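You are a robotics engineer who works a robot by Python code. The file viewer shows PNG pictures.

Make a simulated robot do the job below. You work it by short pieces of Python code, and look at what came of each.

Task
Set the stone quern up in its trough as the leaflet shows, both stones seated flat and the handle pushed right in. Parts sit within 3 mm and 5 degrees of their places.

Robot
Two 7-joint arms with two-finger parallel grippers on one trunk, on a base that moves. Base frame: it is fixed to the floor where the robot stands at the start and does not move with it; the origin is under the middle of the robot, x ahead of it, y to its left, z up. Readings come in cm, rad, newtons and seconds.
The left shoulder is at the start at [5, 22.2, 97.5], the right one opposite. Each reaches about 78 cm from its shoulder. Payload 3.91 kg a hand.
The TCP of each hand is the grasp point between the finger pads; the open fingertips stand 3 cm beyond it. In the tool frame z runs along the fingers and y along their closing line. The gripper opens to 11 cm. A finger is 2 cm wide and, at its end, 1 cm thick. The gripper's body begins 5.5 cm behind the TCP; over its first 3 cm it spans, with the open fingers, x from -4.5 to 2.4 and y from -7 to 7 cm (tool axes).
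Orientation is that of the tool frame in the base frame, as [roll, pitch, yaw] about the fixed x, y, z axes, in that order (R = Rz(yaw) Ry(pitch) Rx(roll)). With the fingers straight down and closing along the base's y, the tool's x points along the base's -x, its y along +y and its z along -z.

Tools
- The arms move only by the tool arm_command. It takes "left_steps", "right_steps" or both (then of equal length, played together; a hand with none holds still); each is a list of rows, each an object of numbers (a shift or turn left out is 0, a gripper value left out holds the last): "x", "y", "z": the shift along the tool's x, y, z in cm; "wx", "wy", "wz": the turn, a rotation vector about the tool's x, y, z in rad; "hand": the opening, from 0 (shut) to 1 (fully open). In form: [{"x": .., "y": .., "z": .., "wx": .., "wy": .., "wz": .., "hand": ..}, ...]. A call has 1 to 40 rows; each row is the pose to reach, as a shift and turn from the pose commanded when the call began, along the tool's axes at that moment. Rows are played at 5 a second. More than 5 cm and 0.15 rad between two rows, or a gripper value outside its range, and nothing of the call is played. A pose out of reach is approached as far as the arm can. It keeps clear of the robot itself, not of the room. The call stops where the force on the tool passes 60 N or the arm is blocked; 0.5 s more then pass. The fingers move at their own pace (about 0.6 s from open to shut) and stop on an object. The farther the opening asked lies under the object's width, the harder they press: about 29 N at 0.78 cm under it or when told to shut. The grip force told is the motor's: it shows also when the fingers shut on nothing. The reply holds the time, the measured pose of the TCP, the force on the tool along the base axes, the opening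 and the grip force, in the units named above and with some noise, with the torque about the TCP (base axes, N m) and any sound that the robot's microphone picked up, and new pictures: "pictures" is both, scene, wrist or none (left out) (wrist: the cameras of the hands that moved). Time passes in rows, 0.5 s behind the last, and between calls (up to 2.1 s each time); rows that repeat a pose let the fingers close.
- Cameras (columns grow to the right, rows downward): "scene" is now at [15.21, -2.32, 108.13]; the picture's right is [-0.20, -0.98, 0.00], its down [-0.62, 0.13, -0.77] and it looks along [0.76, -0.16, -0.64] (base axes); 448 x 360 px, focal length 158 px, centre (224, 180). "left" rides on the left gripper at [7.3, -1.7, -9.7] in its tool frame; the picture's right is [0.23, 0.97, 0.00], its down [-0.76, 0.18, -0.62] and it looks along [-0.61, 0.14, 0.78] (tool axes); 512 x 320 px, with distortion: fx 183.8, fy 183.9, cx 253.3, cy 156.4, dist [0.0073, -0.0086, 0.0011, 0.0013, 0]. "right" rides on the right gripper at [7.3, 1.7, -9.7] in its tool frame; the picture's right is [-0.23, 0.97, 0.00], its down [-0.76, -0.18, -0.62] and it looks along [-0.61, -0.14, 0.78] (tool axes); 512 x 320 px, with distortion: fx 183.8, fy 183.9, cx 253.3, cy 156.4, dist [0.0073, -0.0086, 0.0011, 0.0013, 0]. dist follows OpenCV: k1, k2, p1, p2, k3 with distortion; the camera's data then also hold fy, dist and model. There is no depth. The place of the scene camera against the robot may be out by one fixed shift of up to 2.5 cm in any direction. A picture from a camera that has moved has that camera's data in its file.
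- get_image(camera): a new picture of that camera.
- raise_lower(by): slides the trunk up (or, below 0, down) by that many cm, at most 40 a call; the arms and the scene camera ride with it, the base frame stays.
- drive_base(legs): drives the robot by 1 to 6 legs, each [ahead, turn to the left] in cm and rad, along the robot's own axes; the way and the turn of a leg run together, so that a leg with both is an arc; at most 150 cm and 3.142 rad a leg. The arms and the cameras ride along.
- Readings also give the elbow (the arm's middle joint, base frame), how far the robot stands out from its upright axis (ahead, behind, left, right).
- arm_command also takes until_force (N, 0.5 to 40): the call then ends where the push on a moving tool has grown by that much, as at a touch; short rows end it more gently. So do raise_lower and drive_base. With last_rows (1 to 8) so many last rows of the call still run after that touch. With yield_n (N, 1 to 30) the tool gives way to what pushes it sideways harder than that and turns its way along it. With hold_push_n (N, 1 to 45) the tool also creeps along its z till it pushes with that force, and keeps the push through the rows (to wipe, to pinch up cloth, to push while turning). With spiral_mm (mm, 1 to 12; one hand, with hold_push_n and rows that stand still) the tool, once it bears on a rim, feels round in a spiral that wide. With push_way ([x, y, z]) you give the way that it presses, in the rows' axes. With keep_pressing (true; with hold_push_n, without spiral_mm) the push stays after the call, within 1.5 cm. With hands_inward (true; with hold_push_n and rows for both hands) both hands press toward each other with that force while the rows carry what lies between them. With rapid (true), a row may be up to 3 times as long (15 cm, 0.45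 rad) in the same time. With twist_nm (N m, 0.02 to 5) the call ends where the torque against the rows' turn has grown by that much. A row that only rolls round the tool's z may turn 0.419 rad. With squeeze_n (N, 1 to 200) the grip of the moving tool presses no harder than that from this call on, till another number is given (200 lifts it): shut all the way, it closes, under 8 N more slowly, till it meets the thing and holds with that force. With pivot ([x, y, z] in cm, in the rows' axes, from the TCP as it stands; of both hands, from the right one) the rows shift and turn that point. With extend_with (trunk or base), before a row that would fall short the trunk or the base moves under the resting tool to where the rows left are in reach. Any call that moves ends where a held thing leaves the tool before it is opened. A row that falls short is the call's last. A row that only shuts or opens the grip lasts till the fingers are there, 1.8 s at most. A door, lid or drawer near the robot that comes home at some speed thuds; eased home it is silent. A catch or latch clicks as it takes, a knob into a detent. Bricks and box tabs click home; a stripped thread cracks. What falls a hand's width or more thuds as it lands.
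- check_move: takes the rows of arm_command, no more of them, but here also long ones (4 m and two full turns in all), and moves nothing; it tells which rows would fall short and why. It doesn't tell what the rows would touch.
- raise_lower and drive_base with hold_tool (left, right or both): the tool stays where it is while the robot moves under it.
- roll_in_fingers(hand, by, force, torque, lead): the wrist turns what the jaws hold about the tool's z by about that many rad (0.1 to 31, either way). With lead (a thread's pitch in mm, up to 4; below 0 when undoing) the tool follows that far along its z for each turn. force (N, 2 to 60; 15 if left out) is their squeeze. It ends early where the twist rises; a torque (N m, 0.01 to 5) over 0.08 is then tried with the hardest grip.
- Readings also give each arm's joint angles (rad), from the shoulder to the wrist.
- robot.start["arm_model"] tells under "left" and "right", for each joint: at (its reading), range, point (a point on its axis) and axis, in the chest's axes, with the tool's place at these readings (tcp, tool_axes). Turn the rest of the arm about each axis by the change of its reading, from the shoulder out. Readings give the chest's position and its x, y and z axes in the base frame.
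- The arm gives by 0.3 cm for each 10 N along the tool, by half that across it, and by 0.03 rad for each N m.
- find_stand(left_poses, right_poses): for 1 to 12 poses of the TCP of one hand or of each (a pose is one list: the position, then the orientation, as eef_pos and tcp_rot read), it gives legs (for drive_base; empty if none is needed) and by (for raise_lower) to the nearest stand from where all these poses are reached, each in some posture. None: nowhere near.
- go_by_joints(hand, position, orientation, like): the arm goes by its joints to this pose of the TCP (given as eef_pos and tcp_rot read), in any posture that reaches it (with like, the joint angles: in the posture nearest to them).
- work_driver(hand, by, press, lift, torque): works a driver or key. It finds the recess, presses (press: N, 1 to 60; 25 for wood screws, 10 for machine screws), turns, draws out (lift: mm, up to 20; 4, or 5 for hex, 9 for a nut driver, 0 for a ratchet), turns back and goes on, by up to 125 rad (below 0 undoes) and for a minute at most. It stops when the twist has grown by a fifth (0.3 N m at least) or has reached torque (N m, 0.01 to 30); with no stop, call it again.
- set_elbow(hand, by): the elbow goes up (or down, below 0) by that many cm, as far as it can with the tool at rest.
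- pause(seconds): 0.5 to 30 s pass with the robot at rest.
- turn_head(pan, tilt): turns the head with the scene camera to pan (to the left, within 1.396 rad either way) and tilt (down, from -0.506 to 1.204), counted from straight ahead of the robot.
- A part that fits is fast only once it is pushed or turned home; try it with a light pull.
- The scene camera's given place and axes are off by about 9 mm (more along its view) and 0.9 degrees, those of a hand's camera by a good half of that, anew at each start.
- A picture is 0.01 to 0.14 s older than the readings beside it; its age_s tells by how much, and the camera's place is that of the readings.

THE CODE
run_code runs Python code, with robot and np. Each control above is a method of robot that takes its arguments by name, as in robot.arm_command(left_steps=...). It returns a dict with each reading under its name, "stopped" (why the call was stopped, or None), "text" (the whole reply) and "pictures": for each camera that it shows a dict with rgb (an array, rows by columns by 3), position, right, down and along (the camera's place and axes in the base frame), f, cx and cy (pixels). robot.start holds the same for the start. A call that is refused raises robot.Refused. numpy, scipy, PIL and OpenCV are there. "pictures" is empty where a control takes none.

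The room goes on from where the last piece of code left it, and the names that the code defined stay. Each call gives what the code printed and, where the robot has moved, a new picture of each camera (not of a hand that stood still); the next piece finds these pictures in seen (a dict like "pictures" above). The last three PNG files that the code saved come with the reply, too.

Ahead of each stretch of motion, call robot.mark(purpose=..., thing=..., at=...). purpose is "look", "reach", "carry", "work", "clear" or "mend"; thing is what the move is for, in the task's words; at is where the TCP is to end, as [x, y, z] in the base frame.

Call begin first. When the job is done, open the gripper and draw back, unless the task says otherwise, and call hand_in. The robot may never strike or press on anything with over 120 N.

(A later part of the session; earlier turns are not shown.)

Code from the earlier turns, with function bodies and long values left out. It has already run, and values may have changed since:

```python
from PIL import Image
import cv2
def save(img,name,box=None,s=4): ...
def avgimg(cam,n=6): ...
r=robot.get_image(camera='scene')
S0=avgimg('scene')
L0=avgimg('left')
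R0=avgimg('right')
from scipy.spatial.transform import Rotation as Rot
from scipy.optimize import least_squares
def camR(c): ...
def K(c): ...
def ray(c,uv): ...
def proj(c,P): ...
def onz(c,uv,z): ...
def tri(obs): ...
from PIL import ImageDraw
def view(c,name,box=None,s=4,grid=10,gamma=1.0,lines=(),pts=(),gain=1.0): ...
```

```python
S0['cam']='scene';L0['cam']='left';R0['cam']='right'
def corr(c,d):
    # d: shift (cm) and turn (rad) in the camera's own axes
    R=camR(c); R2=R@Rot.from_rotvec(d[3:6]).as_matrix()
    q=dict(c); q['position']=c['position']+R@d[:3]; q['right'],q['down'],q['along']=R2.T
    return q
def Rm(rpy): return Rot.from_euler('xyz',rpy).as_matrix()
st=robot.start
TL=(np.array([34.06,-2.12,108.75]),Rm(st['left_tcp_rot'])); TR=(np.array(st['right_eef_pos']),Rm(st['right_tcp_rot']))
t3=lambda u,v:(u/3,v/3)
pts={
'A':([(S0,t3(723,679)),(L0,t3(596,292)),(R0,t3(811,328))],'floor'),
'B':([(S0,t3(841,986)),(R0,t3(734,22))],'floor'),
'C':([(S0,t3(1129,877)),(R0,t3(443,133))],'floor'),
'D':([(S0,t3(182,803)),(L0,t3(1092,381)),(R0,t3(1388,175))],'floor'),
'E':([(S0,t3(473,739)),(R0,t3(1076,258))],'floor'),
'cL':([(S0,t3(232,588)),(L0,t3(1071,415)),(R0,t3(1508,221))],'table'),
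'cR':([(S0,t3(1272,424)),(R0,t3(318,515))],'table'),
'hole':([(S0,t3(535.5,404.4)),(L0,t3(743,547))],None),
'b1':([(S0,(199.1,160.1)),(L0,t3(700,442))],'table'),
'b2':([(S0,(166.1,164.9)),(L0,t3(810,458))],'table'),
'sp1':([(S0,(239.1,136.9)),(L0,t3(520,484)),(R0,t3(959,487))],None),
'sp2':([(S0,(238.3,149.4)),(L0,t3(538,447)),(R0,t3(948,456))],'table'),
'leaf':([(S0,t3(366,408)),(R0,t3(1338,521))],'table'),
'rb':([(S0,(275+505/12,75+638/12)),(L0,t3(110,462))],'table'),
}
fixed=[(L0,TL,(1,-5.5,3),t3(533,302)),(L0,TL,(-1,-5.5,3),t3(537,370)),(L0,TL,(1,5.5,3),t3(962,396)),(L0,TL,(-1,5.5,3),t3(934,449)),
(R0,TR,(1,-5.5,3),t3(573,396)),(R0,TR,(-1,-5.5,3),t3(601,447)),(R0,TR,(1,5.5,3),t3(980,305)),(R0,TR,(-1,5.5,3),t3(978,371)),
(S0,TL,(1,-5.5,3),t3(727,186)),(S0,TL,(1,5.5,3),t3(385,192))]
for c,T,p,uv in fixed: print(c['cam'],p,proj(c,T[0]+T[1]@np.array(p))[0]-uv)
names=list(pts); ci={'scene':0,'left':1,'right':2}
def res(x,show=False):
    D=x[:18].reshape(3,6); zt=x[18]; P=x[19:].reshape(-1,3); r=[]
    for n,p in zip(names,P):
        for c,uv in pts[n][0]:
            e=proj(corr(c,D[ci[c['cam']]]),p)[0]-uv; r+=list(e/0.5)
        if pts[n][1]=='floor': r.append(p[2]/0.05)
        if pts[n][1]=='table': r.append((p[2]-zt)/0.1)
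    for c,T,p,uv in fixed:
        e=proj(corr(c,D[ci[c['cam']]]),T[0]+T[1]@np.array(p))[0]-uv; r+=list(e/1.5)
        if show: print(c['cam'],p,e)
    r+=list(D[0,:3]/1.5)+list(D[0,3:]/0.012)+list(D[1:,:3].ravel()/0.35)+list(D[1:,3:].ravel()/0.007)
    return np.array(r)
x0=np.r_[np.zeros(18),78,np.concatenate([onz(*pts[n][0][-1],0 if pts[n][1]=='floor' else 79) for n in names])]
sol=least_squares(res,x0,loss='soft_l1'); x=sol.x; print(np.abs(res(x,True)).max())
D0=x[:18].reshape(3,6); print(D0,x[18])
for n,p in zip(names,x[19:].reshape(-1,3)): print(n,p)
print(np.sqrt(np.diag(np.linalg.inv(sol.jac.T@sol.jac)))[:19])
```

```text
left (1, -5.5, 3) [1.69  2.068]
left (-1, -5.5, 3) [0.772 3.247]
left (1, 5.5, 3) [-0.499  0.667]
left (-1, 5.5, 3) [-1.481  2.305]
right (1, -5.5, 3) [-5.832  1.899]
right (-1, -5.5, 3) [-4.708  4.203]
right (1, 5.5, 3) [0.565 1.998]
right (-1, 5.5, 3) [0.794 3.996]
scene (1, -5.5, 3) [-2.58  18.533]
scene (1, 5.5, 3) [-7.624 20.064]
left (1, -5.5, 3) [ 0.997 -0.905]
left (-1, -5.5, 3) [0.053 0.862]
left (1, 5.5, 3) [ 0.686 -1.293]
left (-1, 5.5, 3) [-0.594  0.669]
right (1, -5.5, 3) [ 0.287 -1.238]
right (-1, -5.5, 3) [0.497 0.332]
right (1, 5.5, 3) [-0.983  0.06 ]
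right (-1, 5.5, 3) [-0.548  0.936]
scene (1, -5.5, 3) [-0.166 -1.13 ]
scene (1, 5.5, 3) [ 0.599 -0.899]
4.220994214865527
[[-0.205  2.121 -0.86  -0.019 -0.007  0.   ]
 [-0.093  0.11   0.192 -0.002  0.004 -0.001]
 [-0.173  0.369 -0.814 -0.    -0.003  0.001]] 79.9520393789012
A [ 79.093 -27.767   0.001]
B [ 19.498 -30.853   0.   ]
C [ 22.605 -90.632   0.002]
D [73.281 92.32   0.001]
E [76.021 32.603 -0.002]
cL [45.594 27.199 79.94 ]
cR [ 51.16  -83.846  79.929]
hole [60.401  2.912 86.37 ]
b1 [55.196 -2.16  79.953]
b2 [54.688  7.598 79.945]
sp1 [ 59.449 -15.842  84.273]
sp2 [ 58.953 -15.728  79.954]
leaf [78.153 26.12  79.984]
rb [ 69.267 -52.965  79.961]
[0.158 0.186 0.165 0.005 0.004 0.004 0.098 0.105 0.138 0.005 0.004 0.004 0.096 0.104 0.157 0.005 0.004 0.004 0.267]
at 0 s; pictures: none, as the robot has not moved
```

```python
Sc,Lc,Rc=corr(S0,D0[0]),corr(L0,D0[1]),corr(R0,D0[2])
def circ(cx,cy,z,r,n=90):
    a=np.linspace(0,2*np.pi,n); return np.c_[cx+r*np.cos(a),cy+r*np.sin(a),np.full(n,z)]
def fitcirc(P):
    A=np.c_[2*P[:,:2],np.ones(len(P))]; s=np.linalg.lstsq(A,(P[:,:2]**2).sum(1),rcond=None)[0]
    r=np.sqrt(s[2]+s[0]**2+s[1]**2); return np.array([s[0],s[1],r]),np.linalg.norm(P[:,:2]-s[:2],axis=1)-r
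f=lambda o,s,L:np.array(L)/s+o
bed=f((140,115),14,[(168,350),(250,430),(440,468),(650,440),(850,345),(897,262),(800,180),(620,155),(400,182),(250,250)])
print('bed',fitcirc(onz(Sc,bed,86.4)))
print('bedL',fitcirc(onz(Lc,f((0,80),4,[(871,405),(900,345),(990,313),(1080,345),(1112,405),(1095,450)]),86.4)))
tr=f((215,100),14,[(133,275),(200,375),(330,440),(700,478),(900,460),(1060,395),(1112,325),(1040,232),(800,155),(560,133),(300,165)])
print('trough',fitcirc(onz(Sc,tr,84.3)))
ped=f((215,100),14,[(390,270),(450,330),(650,367),(790,340),(838,285),(770,230),(600,203),(450,225)])
for z in (84,84.3,84.6): print('ped',z,fitcirc(onz(Sc,ped,z))[0])
print('boss',onz(Sc,f((215,100),14,[(530,262),(676,275),(698,222),(560,213)]),85.3))
print('spout',onz(Sc,f((215,100),14,[(338,517),(580,548),(622,478),(388,440)]),84.3))
ru=f((275,75),12,[(592,445),(700,510),(860,548),(1050,560),(1175,522),(1100,462),(900,408),(720,396)])
for z in (87,87.5,88,88.5): print('run',z,fitcirc(onz(Sc,ru,z))[0])
print('run bottom',fitcirc(onz(Sc,f((275,75),12,[(538,605),(600,665),(720,715),(880,738),(1000,735),(1070,705)]),82)))
print('run batten',onz(Sc,f((275,75),12,[(505,638),(765,782),(820,778),(1045,752)]),80))
print('pin',onz(Sc,f((275,75),12,[(188,440)]),82), 'handle',onz(Sc,f((275,75),12,[(445,425),(255,445)]),83),onz(Sc,f((275,75),12,[(528,477),(200,505)]),80))
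# leaflet
src=f((100,40),10,[(12,75),(1170,72),(1250,858),(222,962)]).astype(np.float32)-0.5
Hm=cv2.getPerspectiveTransform(src,np.float32([(0,0),(1400,0),(1400,990),(0,990)]))
Image.fromarray(np.clip(cv2.warpPerspective(S0['f32'].astype(np.float32),Hm,(1400,990),flags=cv2.INTER_CUBIC)*1.3,0,255).astype(np.uint8)).save('a.png')
```

```text
bed (array([59.6  ,  2.806,  7.449]), array([ 0.123, -0.003,  0.111, -0.08 , -0.155,  0.087,  0.091, -0.02 ,  0.021, -0.183]))
bedL (array([60.354,  3.004,  7.633]), array([-0.043, -0.053,  0.196, -0.122, -0.125,  0.14 ]))
trough (array([ 72.476, -27.445,  13.37 ]), array([ 0.08 ,  0.147,  0.469, -0.292, -0.254, -0.318,  0.113,  0.453,  0.079, -0.112, -0.398]))
ped 84 [ 73.317 -27.987   6.372]
ped 84.3 [ 72.536 -27.645   6.289]
ped 84.6 [ 71.754 -27.303   6.206]
boss [[ 71.555 -24.673  85.3  ]
 [ 69.783 -28.205  85.3  ]
 [ 73.603 -30.418  85.3  ]
 [ 75.151 -26.837  85.3  ]]
spout [[ 59.412 -15.896  84.3  ]
 [ 56.763 -20.804  84.3  ]
 [ 60.037 -23.062  84.3  ]
 [ 63.278 -18.242  84.3  ]]
run 87 [ 64.128 -58.949   7.748]
run 87.5 [ 62.859 -57.521   7.555]
run 88 [ 61.591 -56.093   7.362]
run 88.5 [ 60.322 -54.665   7.168]
run bottom (array([ 63.178, -58.159,   7.474]), array([-0.003, -0.098,  0.223, -0.128, -0.087,  0.087]))
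run batten [[ 69.394 -53.01   80.   ]
 [ 57.928 -53.811  80.   ]
 [ 57.814 -55.658  80.   ]
 [ 57.908 -63.904  80.   ]]
pin [ 85.727 -49.362  82.   ] handle [[ 82.374 -58.309  83.   ]
 [ 81.737 -49.677  83.   ]] [[ 84.121 -64.558  80.   ]
 [ 83.922 -49.474  80.   ]]
at 0 s; pictures: a.png
```

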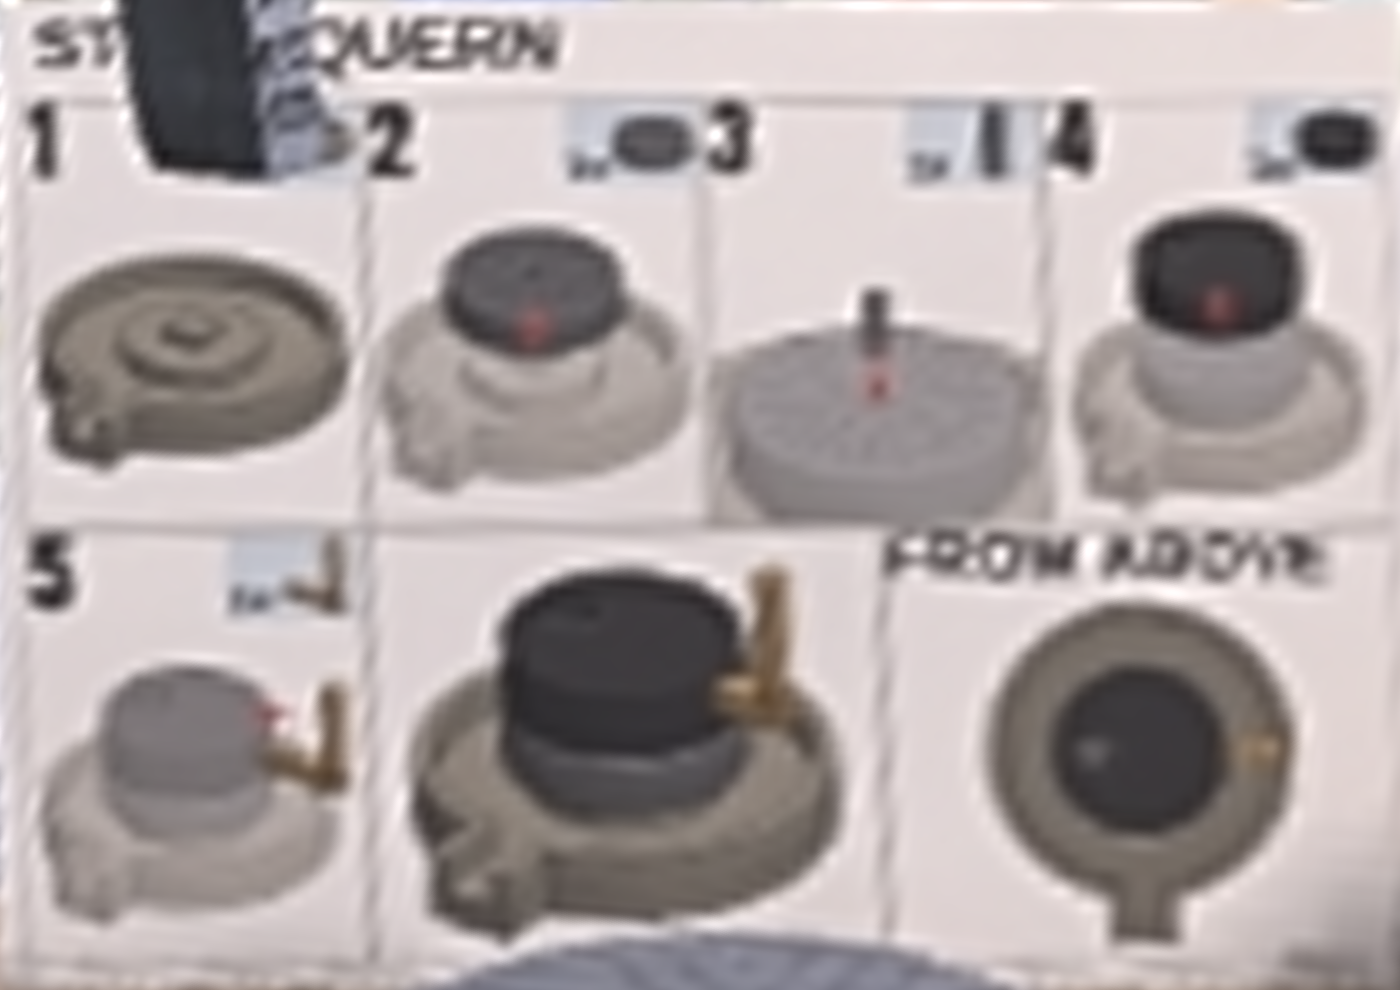

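```python
def ortho(c,cx,cy,z,half=10,n=700,gamma=0.8,norm=False):
    # up = +x, left = +y
    g=(np.arange(n)+.5)/n*2*half-half
    X=cx-g[:,None]+0*g[None,:]; Y=cy-g[None,:]+0*g[:,None]
    uv=proj(c,np.c_[X.ravel(),Y.ravel(),np.full(n*n,z)]).reshape(n,n,2).astype(np.float32)-0.5
    img=(c['f32'] if 'f32' in c else c['rgb']).astype(np.float32)
    o=cv2.remap(img,uv[...,0],uv[...,1],cv2.INTER_CUBIC)
    if norm:
        lo,hi=np.percentile(o,[1,99.5]); o=(o-lo)/(hi-lo)*255
    return (255*np.clip(o/255,0,1)**gamma).astype(np.uint8)
Image.fromarray(np.hstack([ortho(Lc,60.4,2.9,86.4),ortho(Sc,60.0,2.9,86.4)])).save('a.png')
Image.fromarray(np.hstack([ortho(Sc,72.5,-27.5,84.3,20),ortho(Sc,62.9,-57.5,87.5,10,norm=True)])).save('b.png')
def oncyl(c,uv,cx,cy,r):
    d=ray(c,uv); p=c['position']-np.array([cx,cy,0]); a=d[:2]@d[:2]; b=2*p[:2]@d[:2]; cc=p[:2]@p[:2]-r*r
    t=(-b-np.sqrt(b*b-4*a*cc))/2/a; q=p+t*d
    return np.degrees(np.arctan2(q[1],q[0]))%360,q[2]
for uv in f((275,75),12,[(1005,598),(1062,595),(1030,655),(975,660)]): print(oncyl(Sc,uv,62.9,-57.6,7.5))
print(onz(Sc,f((275,75),12,[(793,424)]),87.5))
```

```text
(np.float64(167.79840609739827), np.float64(86.46224390555875))
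(np.float64(180.77389392798852), np.float64(86.47393579129658))
(np.float64(181.46044375704844), np.float64(84.73550565311707))
(np.float64(168.756726901434), np.float64(84.67521793296075))
[ 67.171 -58.646  87.5  ]
at 0 s; pictures: a.png, b.png
```

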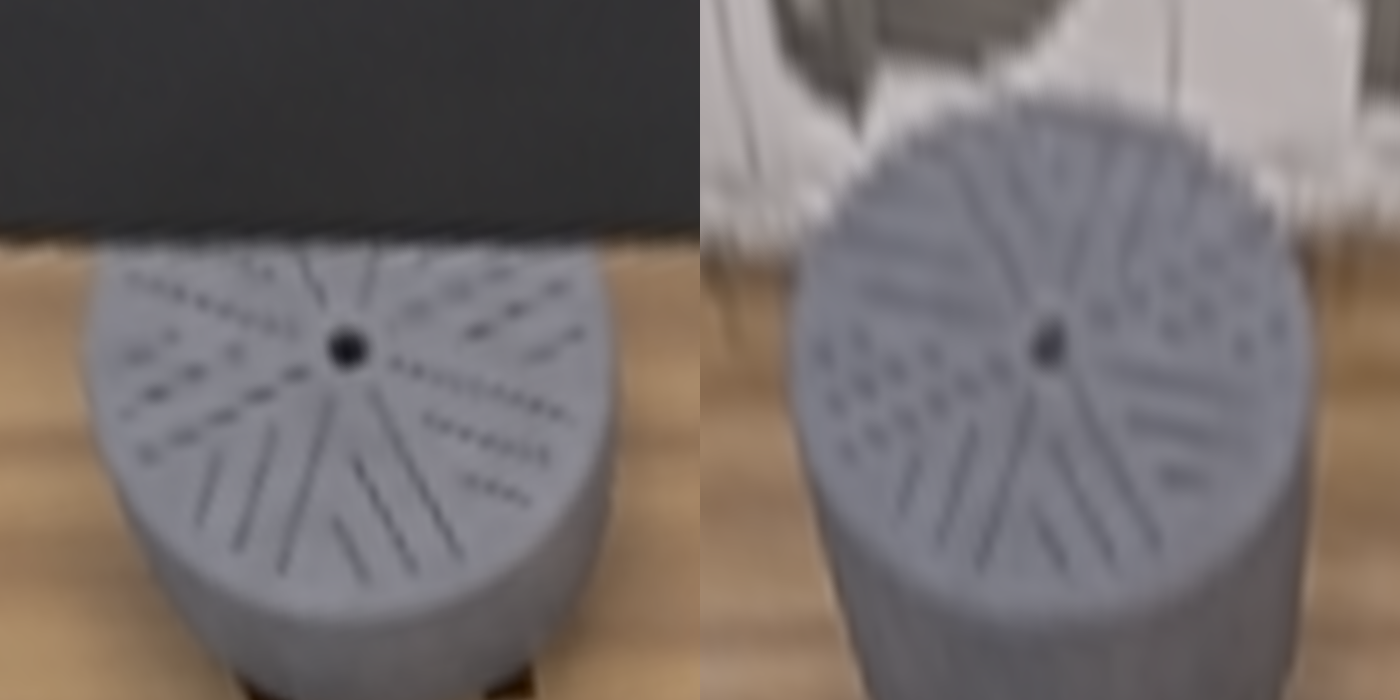

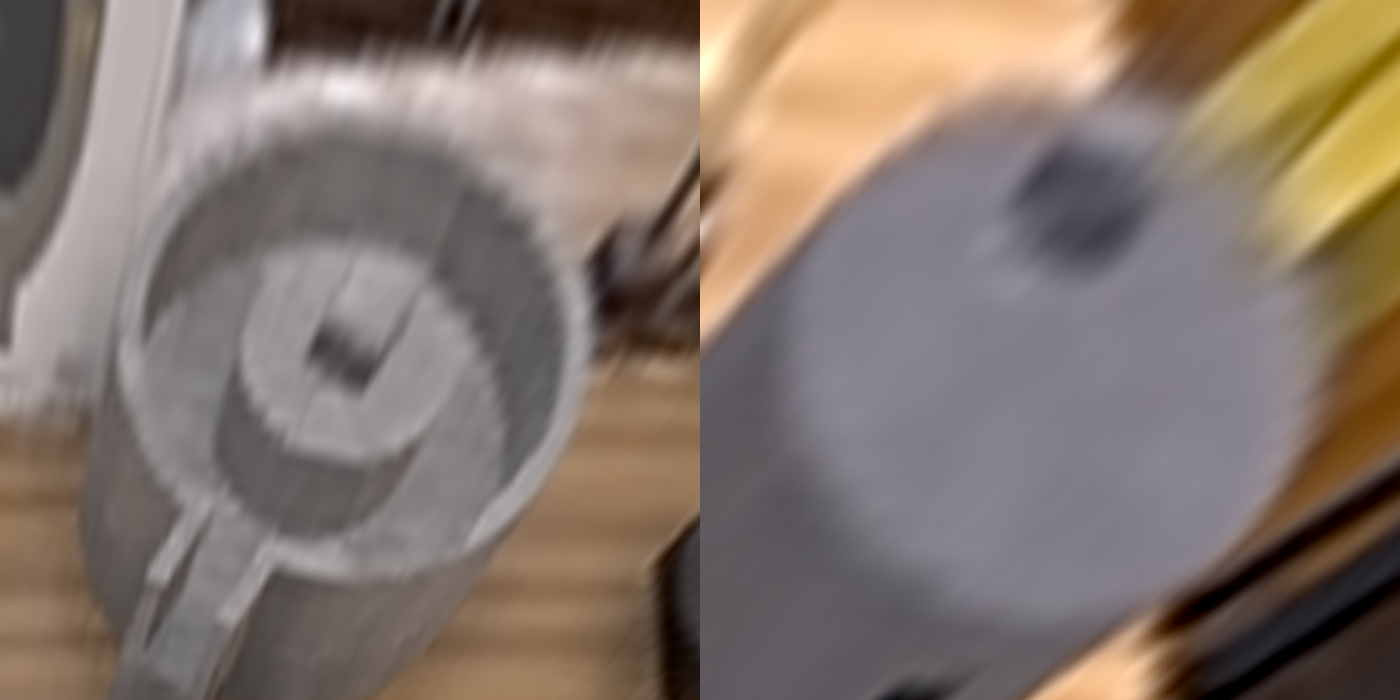

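```python
AM=robot.start['arm_model']
def fk(side,q,allp=False):
    m=AM[side]; R=np.eye(3); t=np.zeros(3); P=[]
    for a,p,q0,qi in zip(m['axis'],m['point'],m['at'],q):
        a=np.array(a); a=a/np.linalg.norm(a); p=np.array(p); P.append(R@p+t)
        Ri=Rot.from_rotvec(a*(qi-q0)).as_matrix(); t=R@(p-Ri@p)+t; R=R@Ri
    T=np.array(m['tool_axes']).T
    out=(R@np.array(m['tcp'])+t,R@T)
    return out+(np.array(P),) if allp else out
RNG=np.array(AM['left']['range'])
def Rz(a): return Rot.from_rotvec([0,0,a]).as_matrix()
def ik(side,p,R,base,q0,w=0.02):
    Rb=Rz(base[3]); pc=Rb.T@(p-np.array(base[:3])); Rc_=Rb.T@R
    def r(q):
        a,b=fk(side,q); return np.r_[a-pc,20*Rot.from_matrix(Rc_.T@b).as_rotvec(),w*(q-q0)]
    s=least_squares(r,np.clip(q0,RNG[:,0]+.06,RNG[:,1]-.06),bounds=(RNG[:,0]+.05,RNG[:,1]-.05))
    P=fk(side,s.x,True)[2]@Rb.T+np.array(base[:3])
    return s.x,np.linalg.norm(s.fun[:6]),P
def toolR(az,t):
    # fingers point along azimuth az, t below level, camera on top
    h=np.array([np.cos(az),np.sin(az),0]); Z=np.array([0,0,1.])
    z=h*np.cos(t)-Z*np.sin(t); x=h*np.sin(t)+Z*np.cos(t)
    return np.stack([x,np.cross(z,x),z],1)
rad=np.radians
def pair(c,psi,t=rad(42),op=8.0,r=7.5,gap=0.0):
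    # c: stone axis at the height of the contacts
    out={}
    for side,az in (('left',psi-np.pi/2),('right',psi+np.pi/2)):
        R=toolR(az,t); h=np.array([np.cos(az),np.sin(az),0])
        tip=np.array(c,float)-h*(np.sqrt(r*r-op*op/4)+gap)
        out[side]=(tip-R@np.array([1,0,3.]),R)
    return out
print('leaflet',onz(Sc,[(122.2,136.2),(225,125.8)],80))
A_,B_=onz(Sc,[(122.2,136.2),(225,125.8)],80); e=(B_-A_)/np.linalg.norm(B_-A_)
d=ray(Sc,(101.2,47.5)); print('top left',Sc['position']+d*((A_-Sc['position'])@e)/(d@e))
qn=np.array([0.8,1.1,-0.3,1.4,-0.7,1.0,0.0])
for base in [(28,-27.5,105,rad(3))]:
  for nm,c,psi in [('bed',(60.3,2.9,84.3),16),('t1',(72.5,-27.5,86.6),1.6),('t2',(72.5,-27.5,86.6),46.6),('run',(63,-57.6,85),-30),('run2',(72.5,-27.5,92),39)]:
    for side,(p,R) in pair(c,rad(psi)).items():
        q,err,P=ik(side,p,R,base,qn); print(nm,side,q.round(2),round(err,2),'elbow',P[3].round(0),'wrist',P[5].round(0))
  for nm,p,R in [('pin',(85.7,-49.4,86),toolR(rad(30),rad(90))),('pin2',(72.5,-27.5,93),toolR(rad(30),rad(90))),('h',(84,-60,84),toolR(rad(93),rad(35))),('h2',(66,-38,93),toolR(rad(59),rad(35)))]:
        q,err,P=ik('right',np.array(p),R,base,qn); print(nm,q.round(2),round(err,2),'elbow',P[3].round(0),'wrist',P[5].round(0))
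```

```text
leaflet [[ 78.197  25.902  80.   ]
 [ 80.025 -15.479  80.   ]]
top left [ 93.931  26.597 106.436]
bed left [ 0.73  1.81 -1.12  1.86 -0.56  1.08 -1.7 ] 0.0 elbow [ 27.  24. 110.] wrist [54. 25. 98.]
bed right [ 1.11  0.04 -1.27  1.55 -1.69  1.04 -0.47] 0.0 elbow [ 61. -47.  92.] wrist [ 67. -20.  98.]
t1 left [ 0.95  0.7  -0.88  1.77 -1.42  1.26 -0.76] 0.0 elbow [51. 14. 92.] wrist [ 72.  -4. 101.]
t1 right [ 0.88  0.83 -0.8   1.81 -1.38  1.28 -0.8 ] 0.0 elbow [ 53. -69.  93.] wrist [ 73. -51. 101.]
t2 left [ 0.7   0.66 -0.85  2.4  -2.42  1.36  0.5 ] 0.0 elbow [48. 13. 87.] wrist [ 56. -11. 101.]
t2 right [ 1.29  0.26 -0.99  0.77 -1.3   1.94 -1.73] 0.0 elbow [ 63. -54.  98.] wrist [ 89. -44. 101.]
run left [ 1.22 -0.27 -1.21  0.94 -1.39  1.29 -1.09] 0.0 elbow [ 59. -13.  96.] wrist [ 75. -37.  99.]
run right [ 1.07  2.06 -1.49  2.05 -0.58  0.87 -1.55] 0.0 elbow [ 25. -77. 111.] wrist [ 51. -78.  99.]
run2 left [ 0.92  0.73 -0.82  2.35 -2.08  1.32  0.4 ] 0.0 elbow [50. 15. 92.] wrist [ 58.  -9. 106.]
run2 right [ 1.29  0.38 -0.9   1.01 -1.23  1.9  -1.45] 0.0 elbow [ 62. -58.  98.] wrist [ 87. -46. 106.]
pin [ 1.39  0.58 -1.22  1.13 -1.82  1.73  0.03] 0.0 elbow [ 60. -63. 101.] wrist [ 86. -49. 105.]
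pin2 [ 1.53  0.27 -1.28  1.55 -1.62  1.84  0.79] 0.0 elbow [ 64. -54. 104.] wrist [ 73. -28. 112.]
h [ 1.18  0.69 -0.79  0.47 -1.24  1.81 -1.8 ] 0.0 elbow [ 58. -66.  97.] wrist [ 85. -76.  95.]
h2 [ 0.59  1.11 -0.53  2.44 -1.85  0.97  0.12] 0.0 elbow [ 45. -75.  94.] wrist [ 58. -51. 104.]
at 0 s; pictures: none, as the robot has not moved
```

```python
LOG=[]
def brief(r,keys=('eef_pos','tcp_rot','contact_force','ft_torque','gripper_width','gripper_force','joint angles','elbow')):
    global last
    last=r; LOG.append(r); print(r['text'])
robot.mark(purpose='reach',thing='bed stone',at=[60,12,86])
r=robot.raise_lower(by=11); LOG.append(r)
r=robot.turn_head(pan=0.2,tilt=0.95); brief(r)
S1=avgimg('scene'); S1['cam']='scene'; print({a:b for a,b in S1.items() if a not in('rgb','f32')})
view(S1,'a.png',None,3,20,0.8)
```

```text
t: 3.7
left_eef_pos: [34.03, -2.08, 119.68]
left_tcp_rot: [3.14, 0.0, 3.141]
left_contact_force: [-0.6, 0.2, 0.1]
left_ft_torque: [-0.01, -0.01, 0.0]
left_gripper_width: 10.99
left_gripper_force: 0.0
left_joint angles: [2.157, 0.096, -1.26, 1.337, -1.031, 2.009, -1.682]
left_elbow: [29.74, 23.41, 125.41]
right_eef_pos: [29.23, -27.89, 125.02]
right_tcp_rot: [-3.141, -0.001, 3.14]
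right_contact_force: [0.0, -0.5, -1.1]
right_ft_torque: [0.0, 0.0, 0.0]
right_gripper_width: 10.99
right_gripper_force: 0.1
right_joint angles: [0.012, 2.435, 0.646, 1.616, 2.56, -1.946, 0.552]
right_elbow: [6.09, -40.72, 131.79]
trunk travel left (down, up): [-32.7, 15.6]
robot x, y, heading: [0.52, 0.46, 0.0]
stands out: [38.6, 29.3, 29.8, 48.1]
chest position: [0.13, 0.17, 108.46]
chest axes: [[1.0, 0.0, 0.0], [0.0, 1.0, 0.0], [0.0, 0.0, 1.0]]
head pan, tilt: [0.202, 0.949]
{'position': array([ 13.28,   1.9 , 116.43]), 'right': array([ 0.201, -0.98 ,  0.   ]), 'down': array([-0.796, -0.163, -0.583]), 'along': array([ 0.571,  0.117, -0.813]), 'f': 158.5, 'cx': 224.0, 'cy': 180.0, 'age_s': 0.048, 'cam': 'scene'}
at 4 s; pictures: scene, right, left, a.png
```

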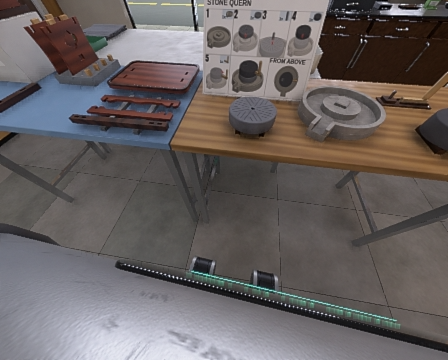

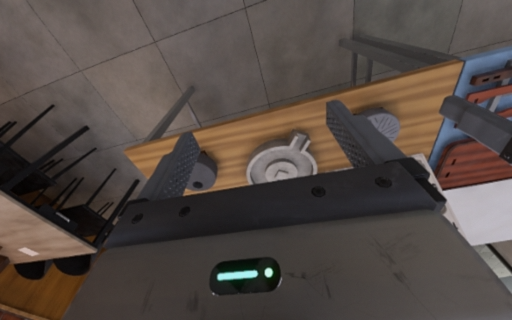

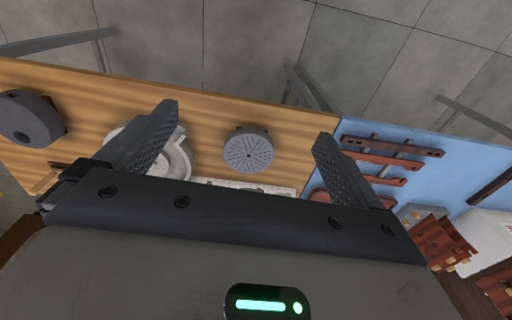

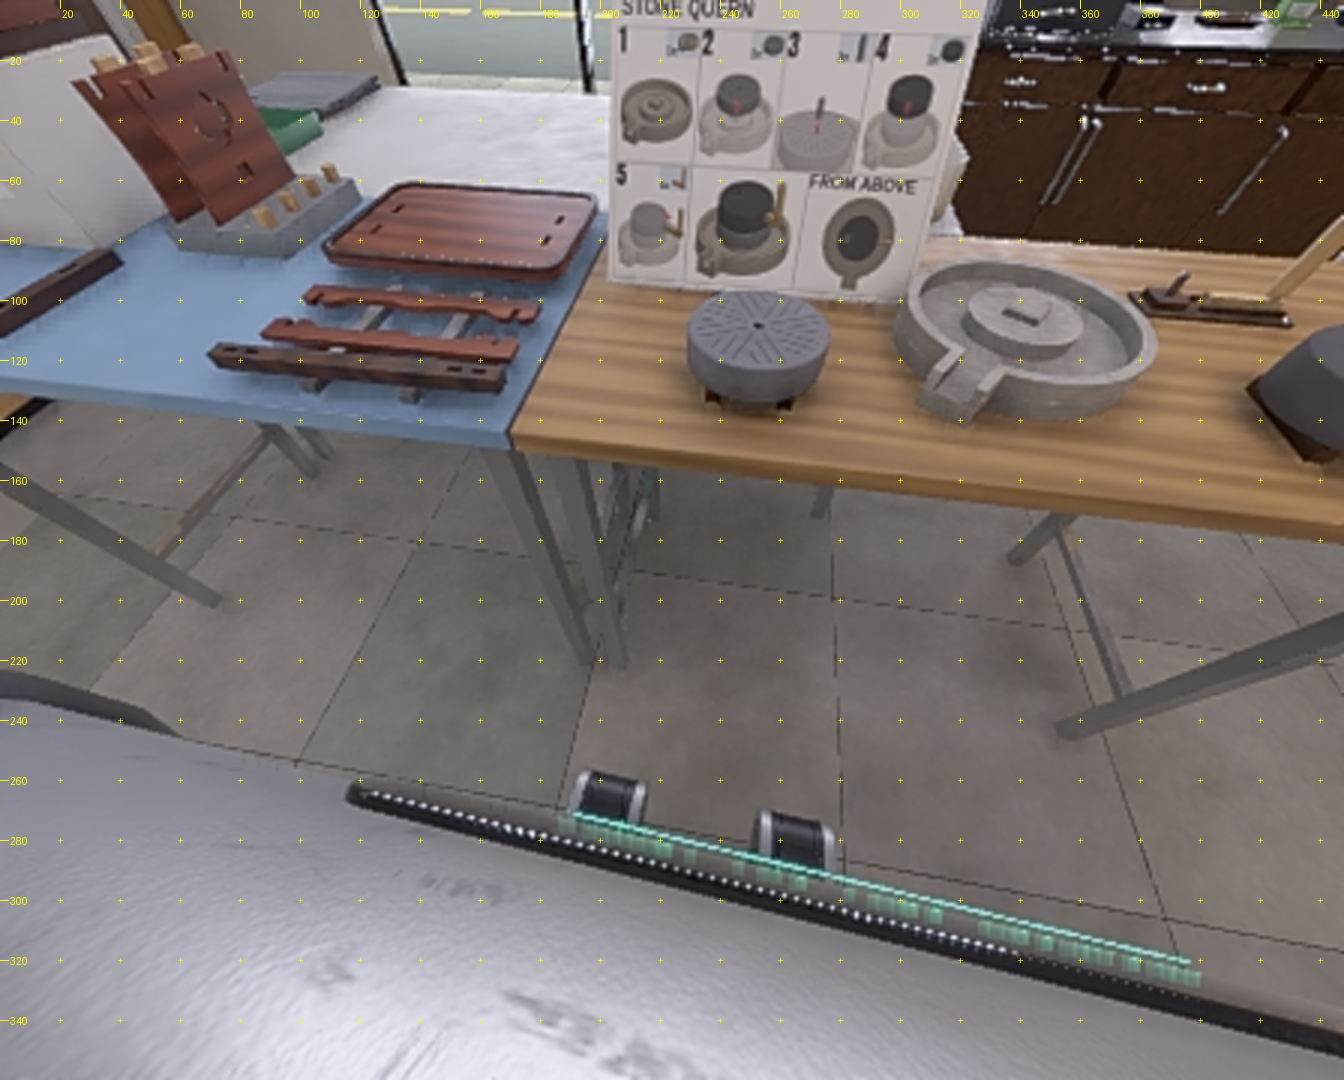

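```python
V={'S0':S0,'L0':L0,'R0':R0,'S1':S1}
def snap(tag,cams=('left','right','scene'),n=6):
    for cam in cams:
        ps=[robot.get_image(camera=cam)['pictures'][cam] for i in range(n)]
        q=dict(ps[-1]); q['f32']=np.mean([p['rgb'].astype(float) for p in ps],0); q['rgb']=np.clip(q['f32']+.5,0,255).astype(np.uint8)
        for k in ('position','right','down','along'): q[k]=np.mean([p[k] for p in ps],0)
        q['sd']=np.std([p['position'] for p in ps],0)
        q['cam']=cam; q['reading']=last; V[cam[0].upper()+tag]=q
snap('1')
for k in ('L1','R1','S1'): print(k,V[k]['position'],V[k]['sd'])
S1c=corr(V['S1'],D0[0])
print('front part',tri([(Sc,t3(790,950)),(S1c,t3(828,822))]),tri([(Sc,t3(565,1012)),(S1c,t3(645,780))]))
print('hole in S1',proj(S1c,(60.4,2.91,86.37))*3)
def endpose(legs,p=(0,0,0)):
    x,y,h=p
    for d,a in legs:
        if abs(a)<1e-6: x+=d*np.cos(h);y+=d*np.sin(h)
        else: x+=d/a*(np.sin(h+a)-np.sin(h)); y-=d/a*(np.cos(h+a)-np.cos(h)); h+=a
    return np.array([x,y,h])
mk=lambda v:[[10,v[0]],[v[1],0],[12,0.05-v[0]]]
v=least_squares(lambda v:endpose(mk(v))[:2]-[28,-27.5],[-1,20]).x; legs=[[float(a),float(b)] for a,b in mk(v)]; print(legs)
view(V['L1'],'a.png',(0,70,300,210),5,20,0.8); view(V['R1'],'b.png',(170,100,420,200),6,20,0.8)
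```

```text
L1 [ 26.57  -3.64 129.5 ] [0. 0. 0.]
R1 [ 21.84 -26.19 134.66] [0. 0. 0.]
S1 [ 13.28   1.9  116.43] [0. 0. 0.]
front part (array([16.02, -7.73, 79.06]), [array([1.8, 4. ]), array([-0.4, -2.5])]) (array([20.68,  8.09, 39.31]), [array([0.2, 1.2]), array([ 0.1, -0.7])])
hole in S1 [[754.823 326.482]]
[[10.0, -1.0547423811113994], [19.785319259930986, 0.0], [12.0, 1.1047423811113994]]
at 4 s; pictures: a.png, b.png
```

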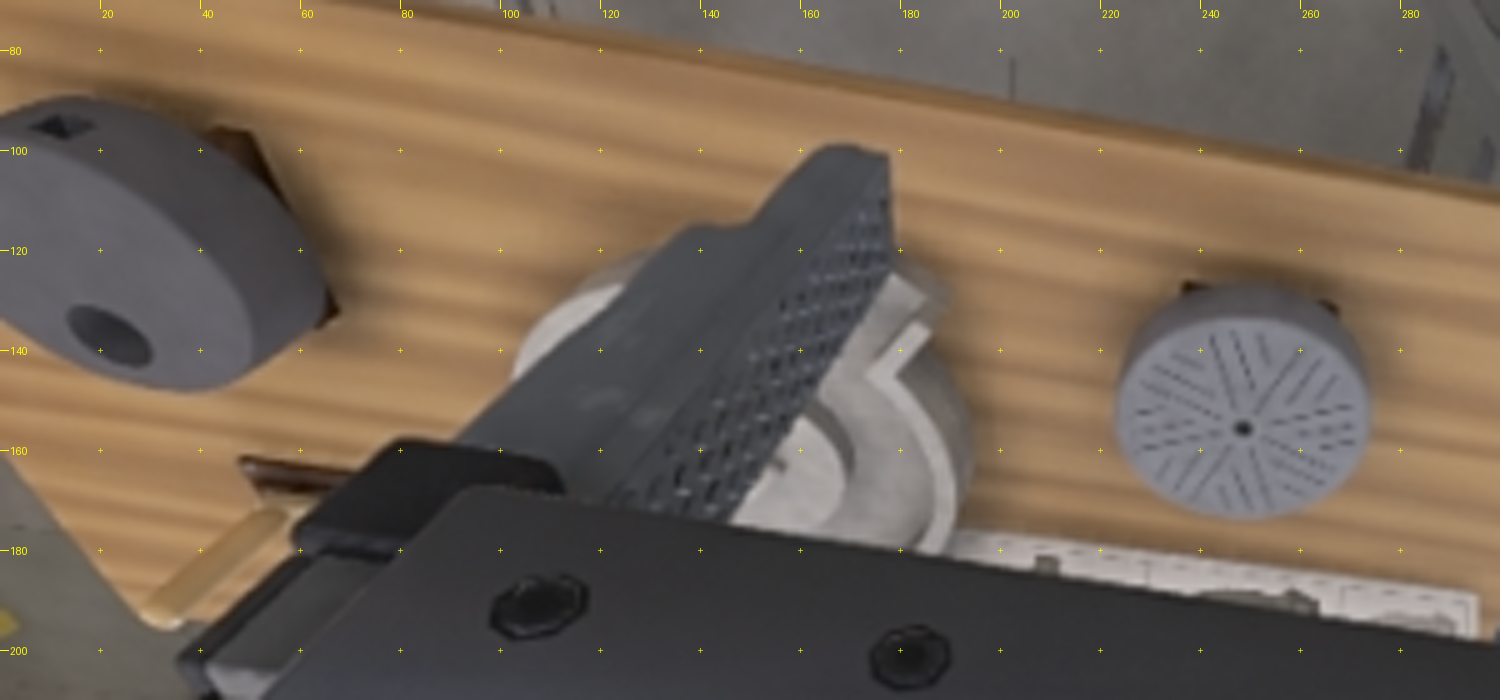

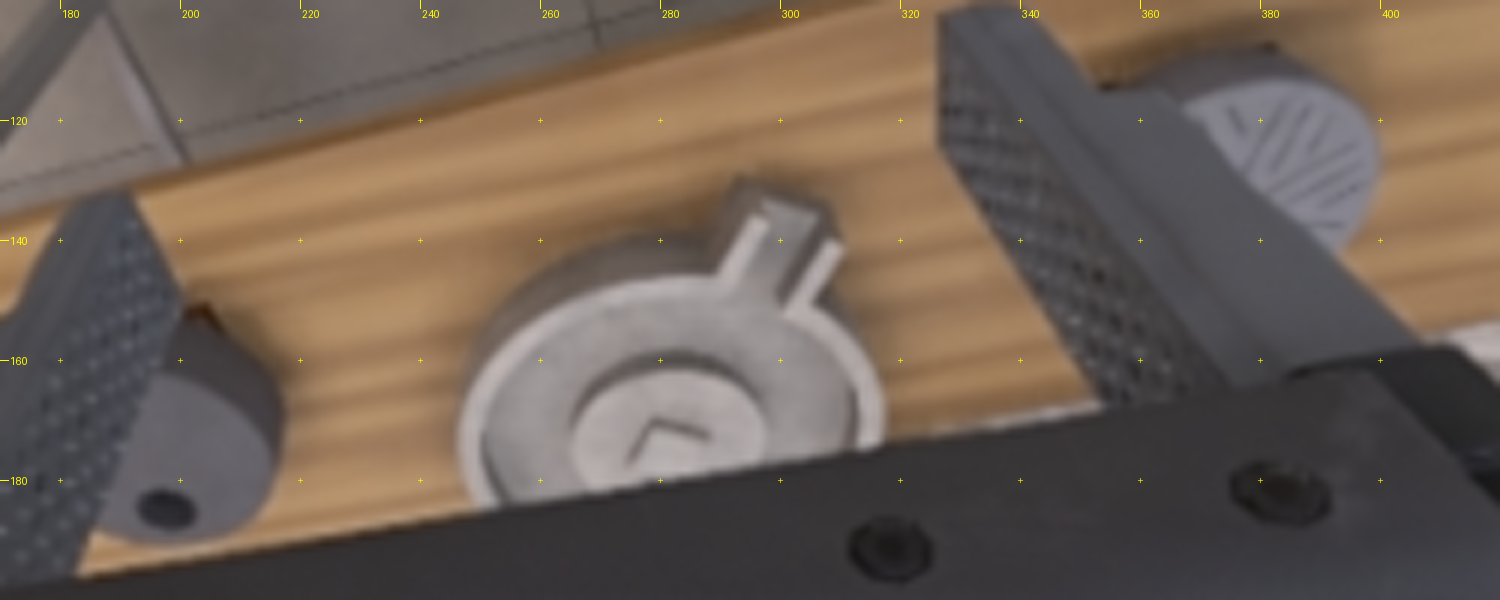

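```python
r=robot.drive_base(legs=legs); brief(r)
snap('2')
view(V['L2'],'a.png',None,3,20,0.8); view(V['R2'],'b.png',None,3,20,0.8); view(V['S2'],'c.png',None,3,20,0.8)
```

```text
t: 10.8
left_eef_pos: [62.21, -29.08, 119.68]
left_tcp_rot: [3.141, 0.0, -3.119]
left_contact_force: [0.2, -0.3, 0.0]
left_ft_torque: [-0.02, 0.01, -0.02]
left_gripper_width: 10.99
left_gripper_force: 0.0
left_joint angles: [2.155, 0.096, -1.26, 1.335, -1.033, 2.009, -1.684]
left_elbow: [56.88, -3.67, 125.62]
right_eef_pos: [57.86, -55.13, 125.03]
right_tcp_rot: [3.141, 0.0, -3.12]
right_contact_force: [-0.7, -0.7, 1.2]
right_ft_torque: [0.03, -0.02, 0.0]
right_gripper_width: 10.99
right_gripper_force: 0.0
right_joint angles: [0.014, 2.435, 0.646, 1.614, 2.56, -1.948, 0.552]
right_elbow: [35.13, -68.05, 131.89]
trunk travel left (down, up): [-32.7, 15.5]
robot x, y, heading: [27.98, -28.0, 0.027]
stands out: [38.6, 29.3, 29.8, 48.1]
chest position: [28.1, -27.76, 108.6]
chest axes: [[0.9997, 0.0224, 0.0002], [-0.0224, 0.9997, 0.0001], [-0.0002, -0.0001, 1.0]]
head pan, tilt: [0.202, 0.949]
at 11 s; pictures: scene, right, left, a.png, b.png, c.png
```

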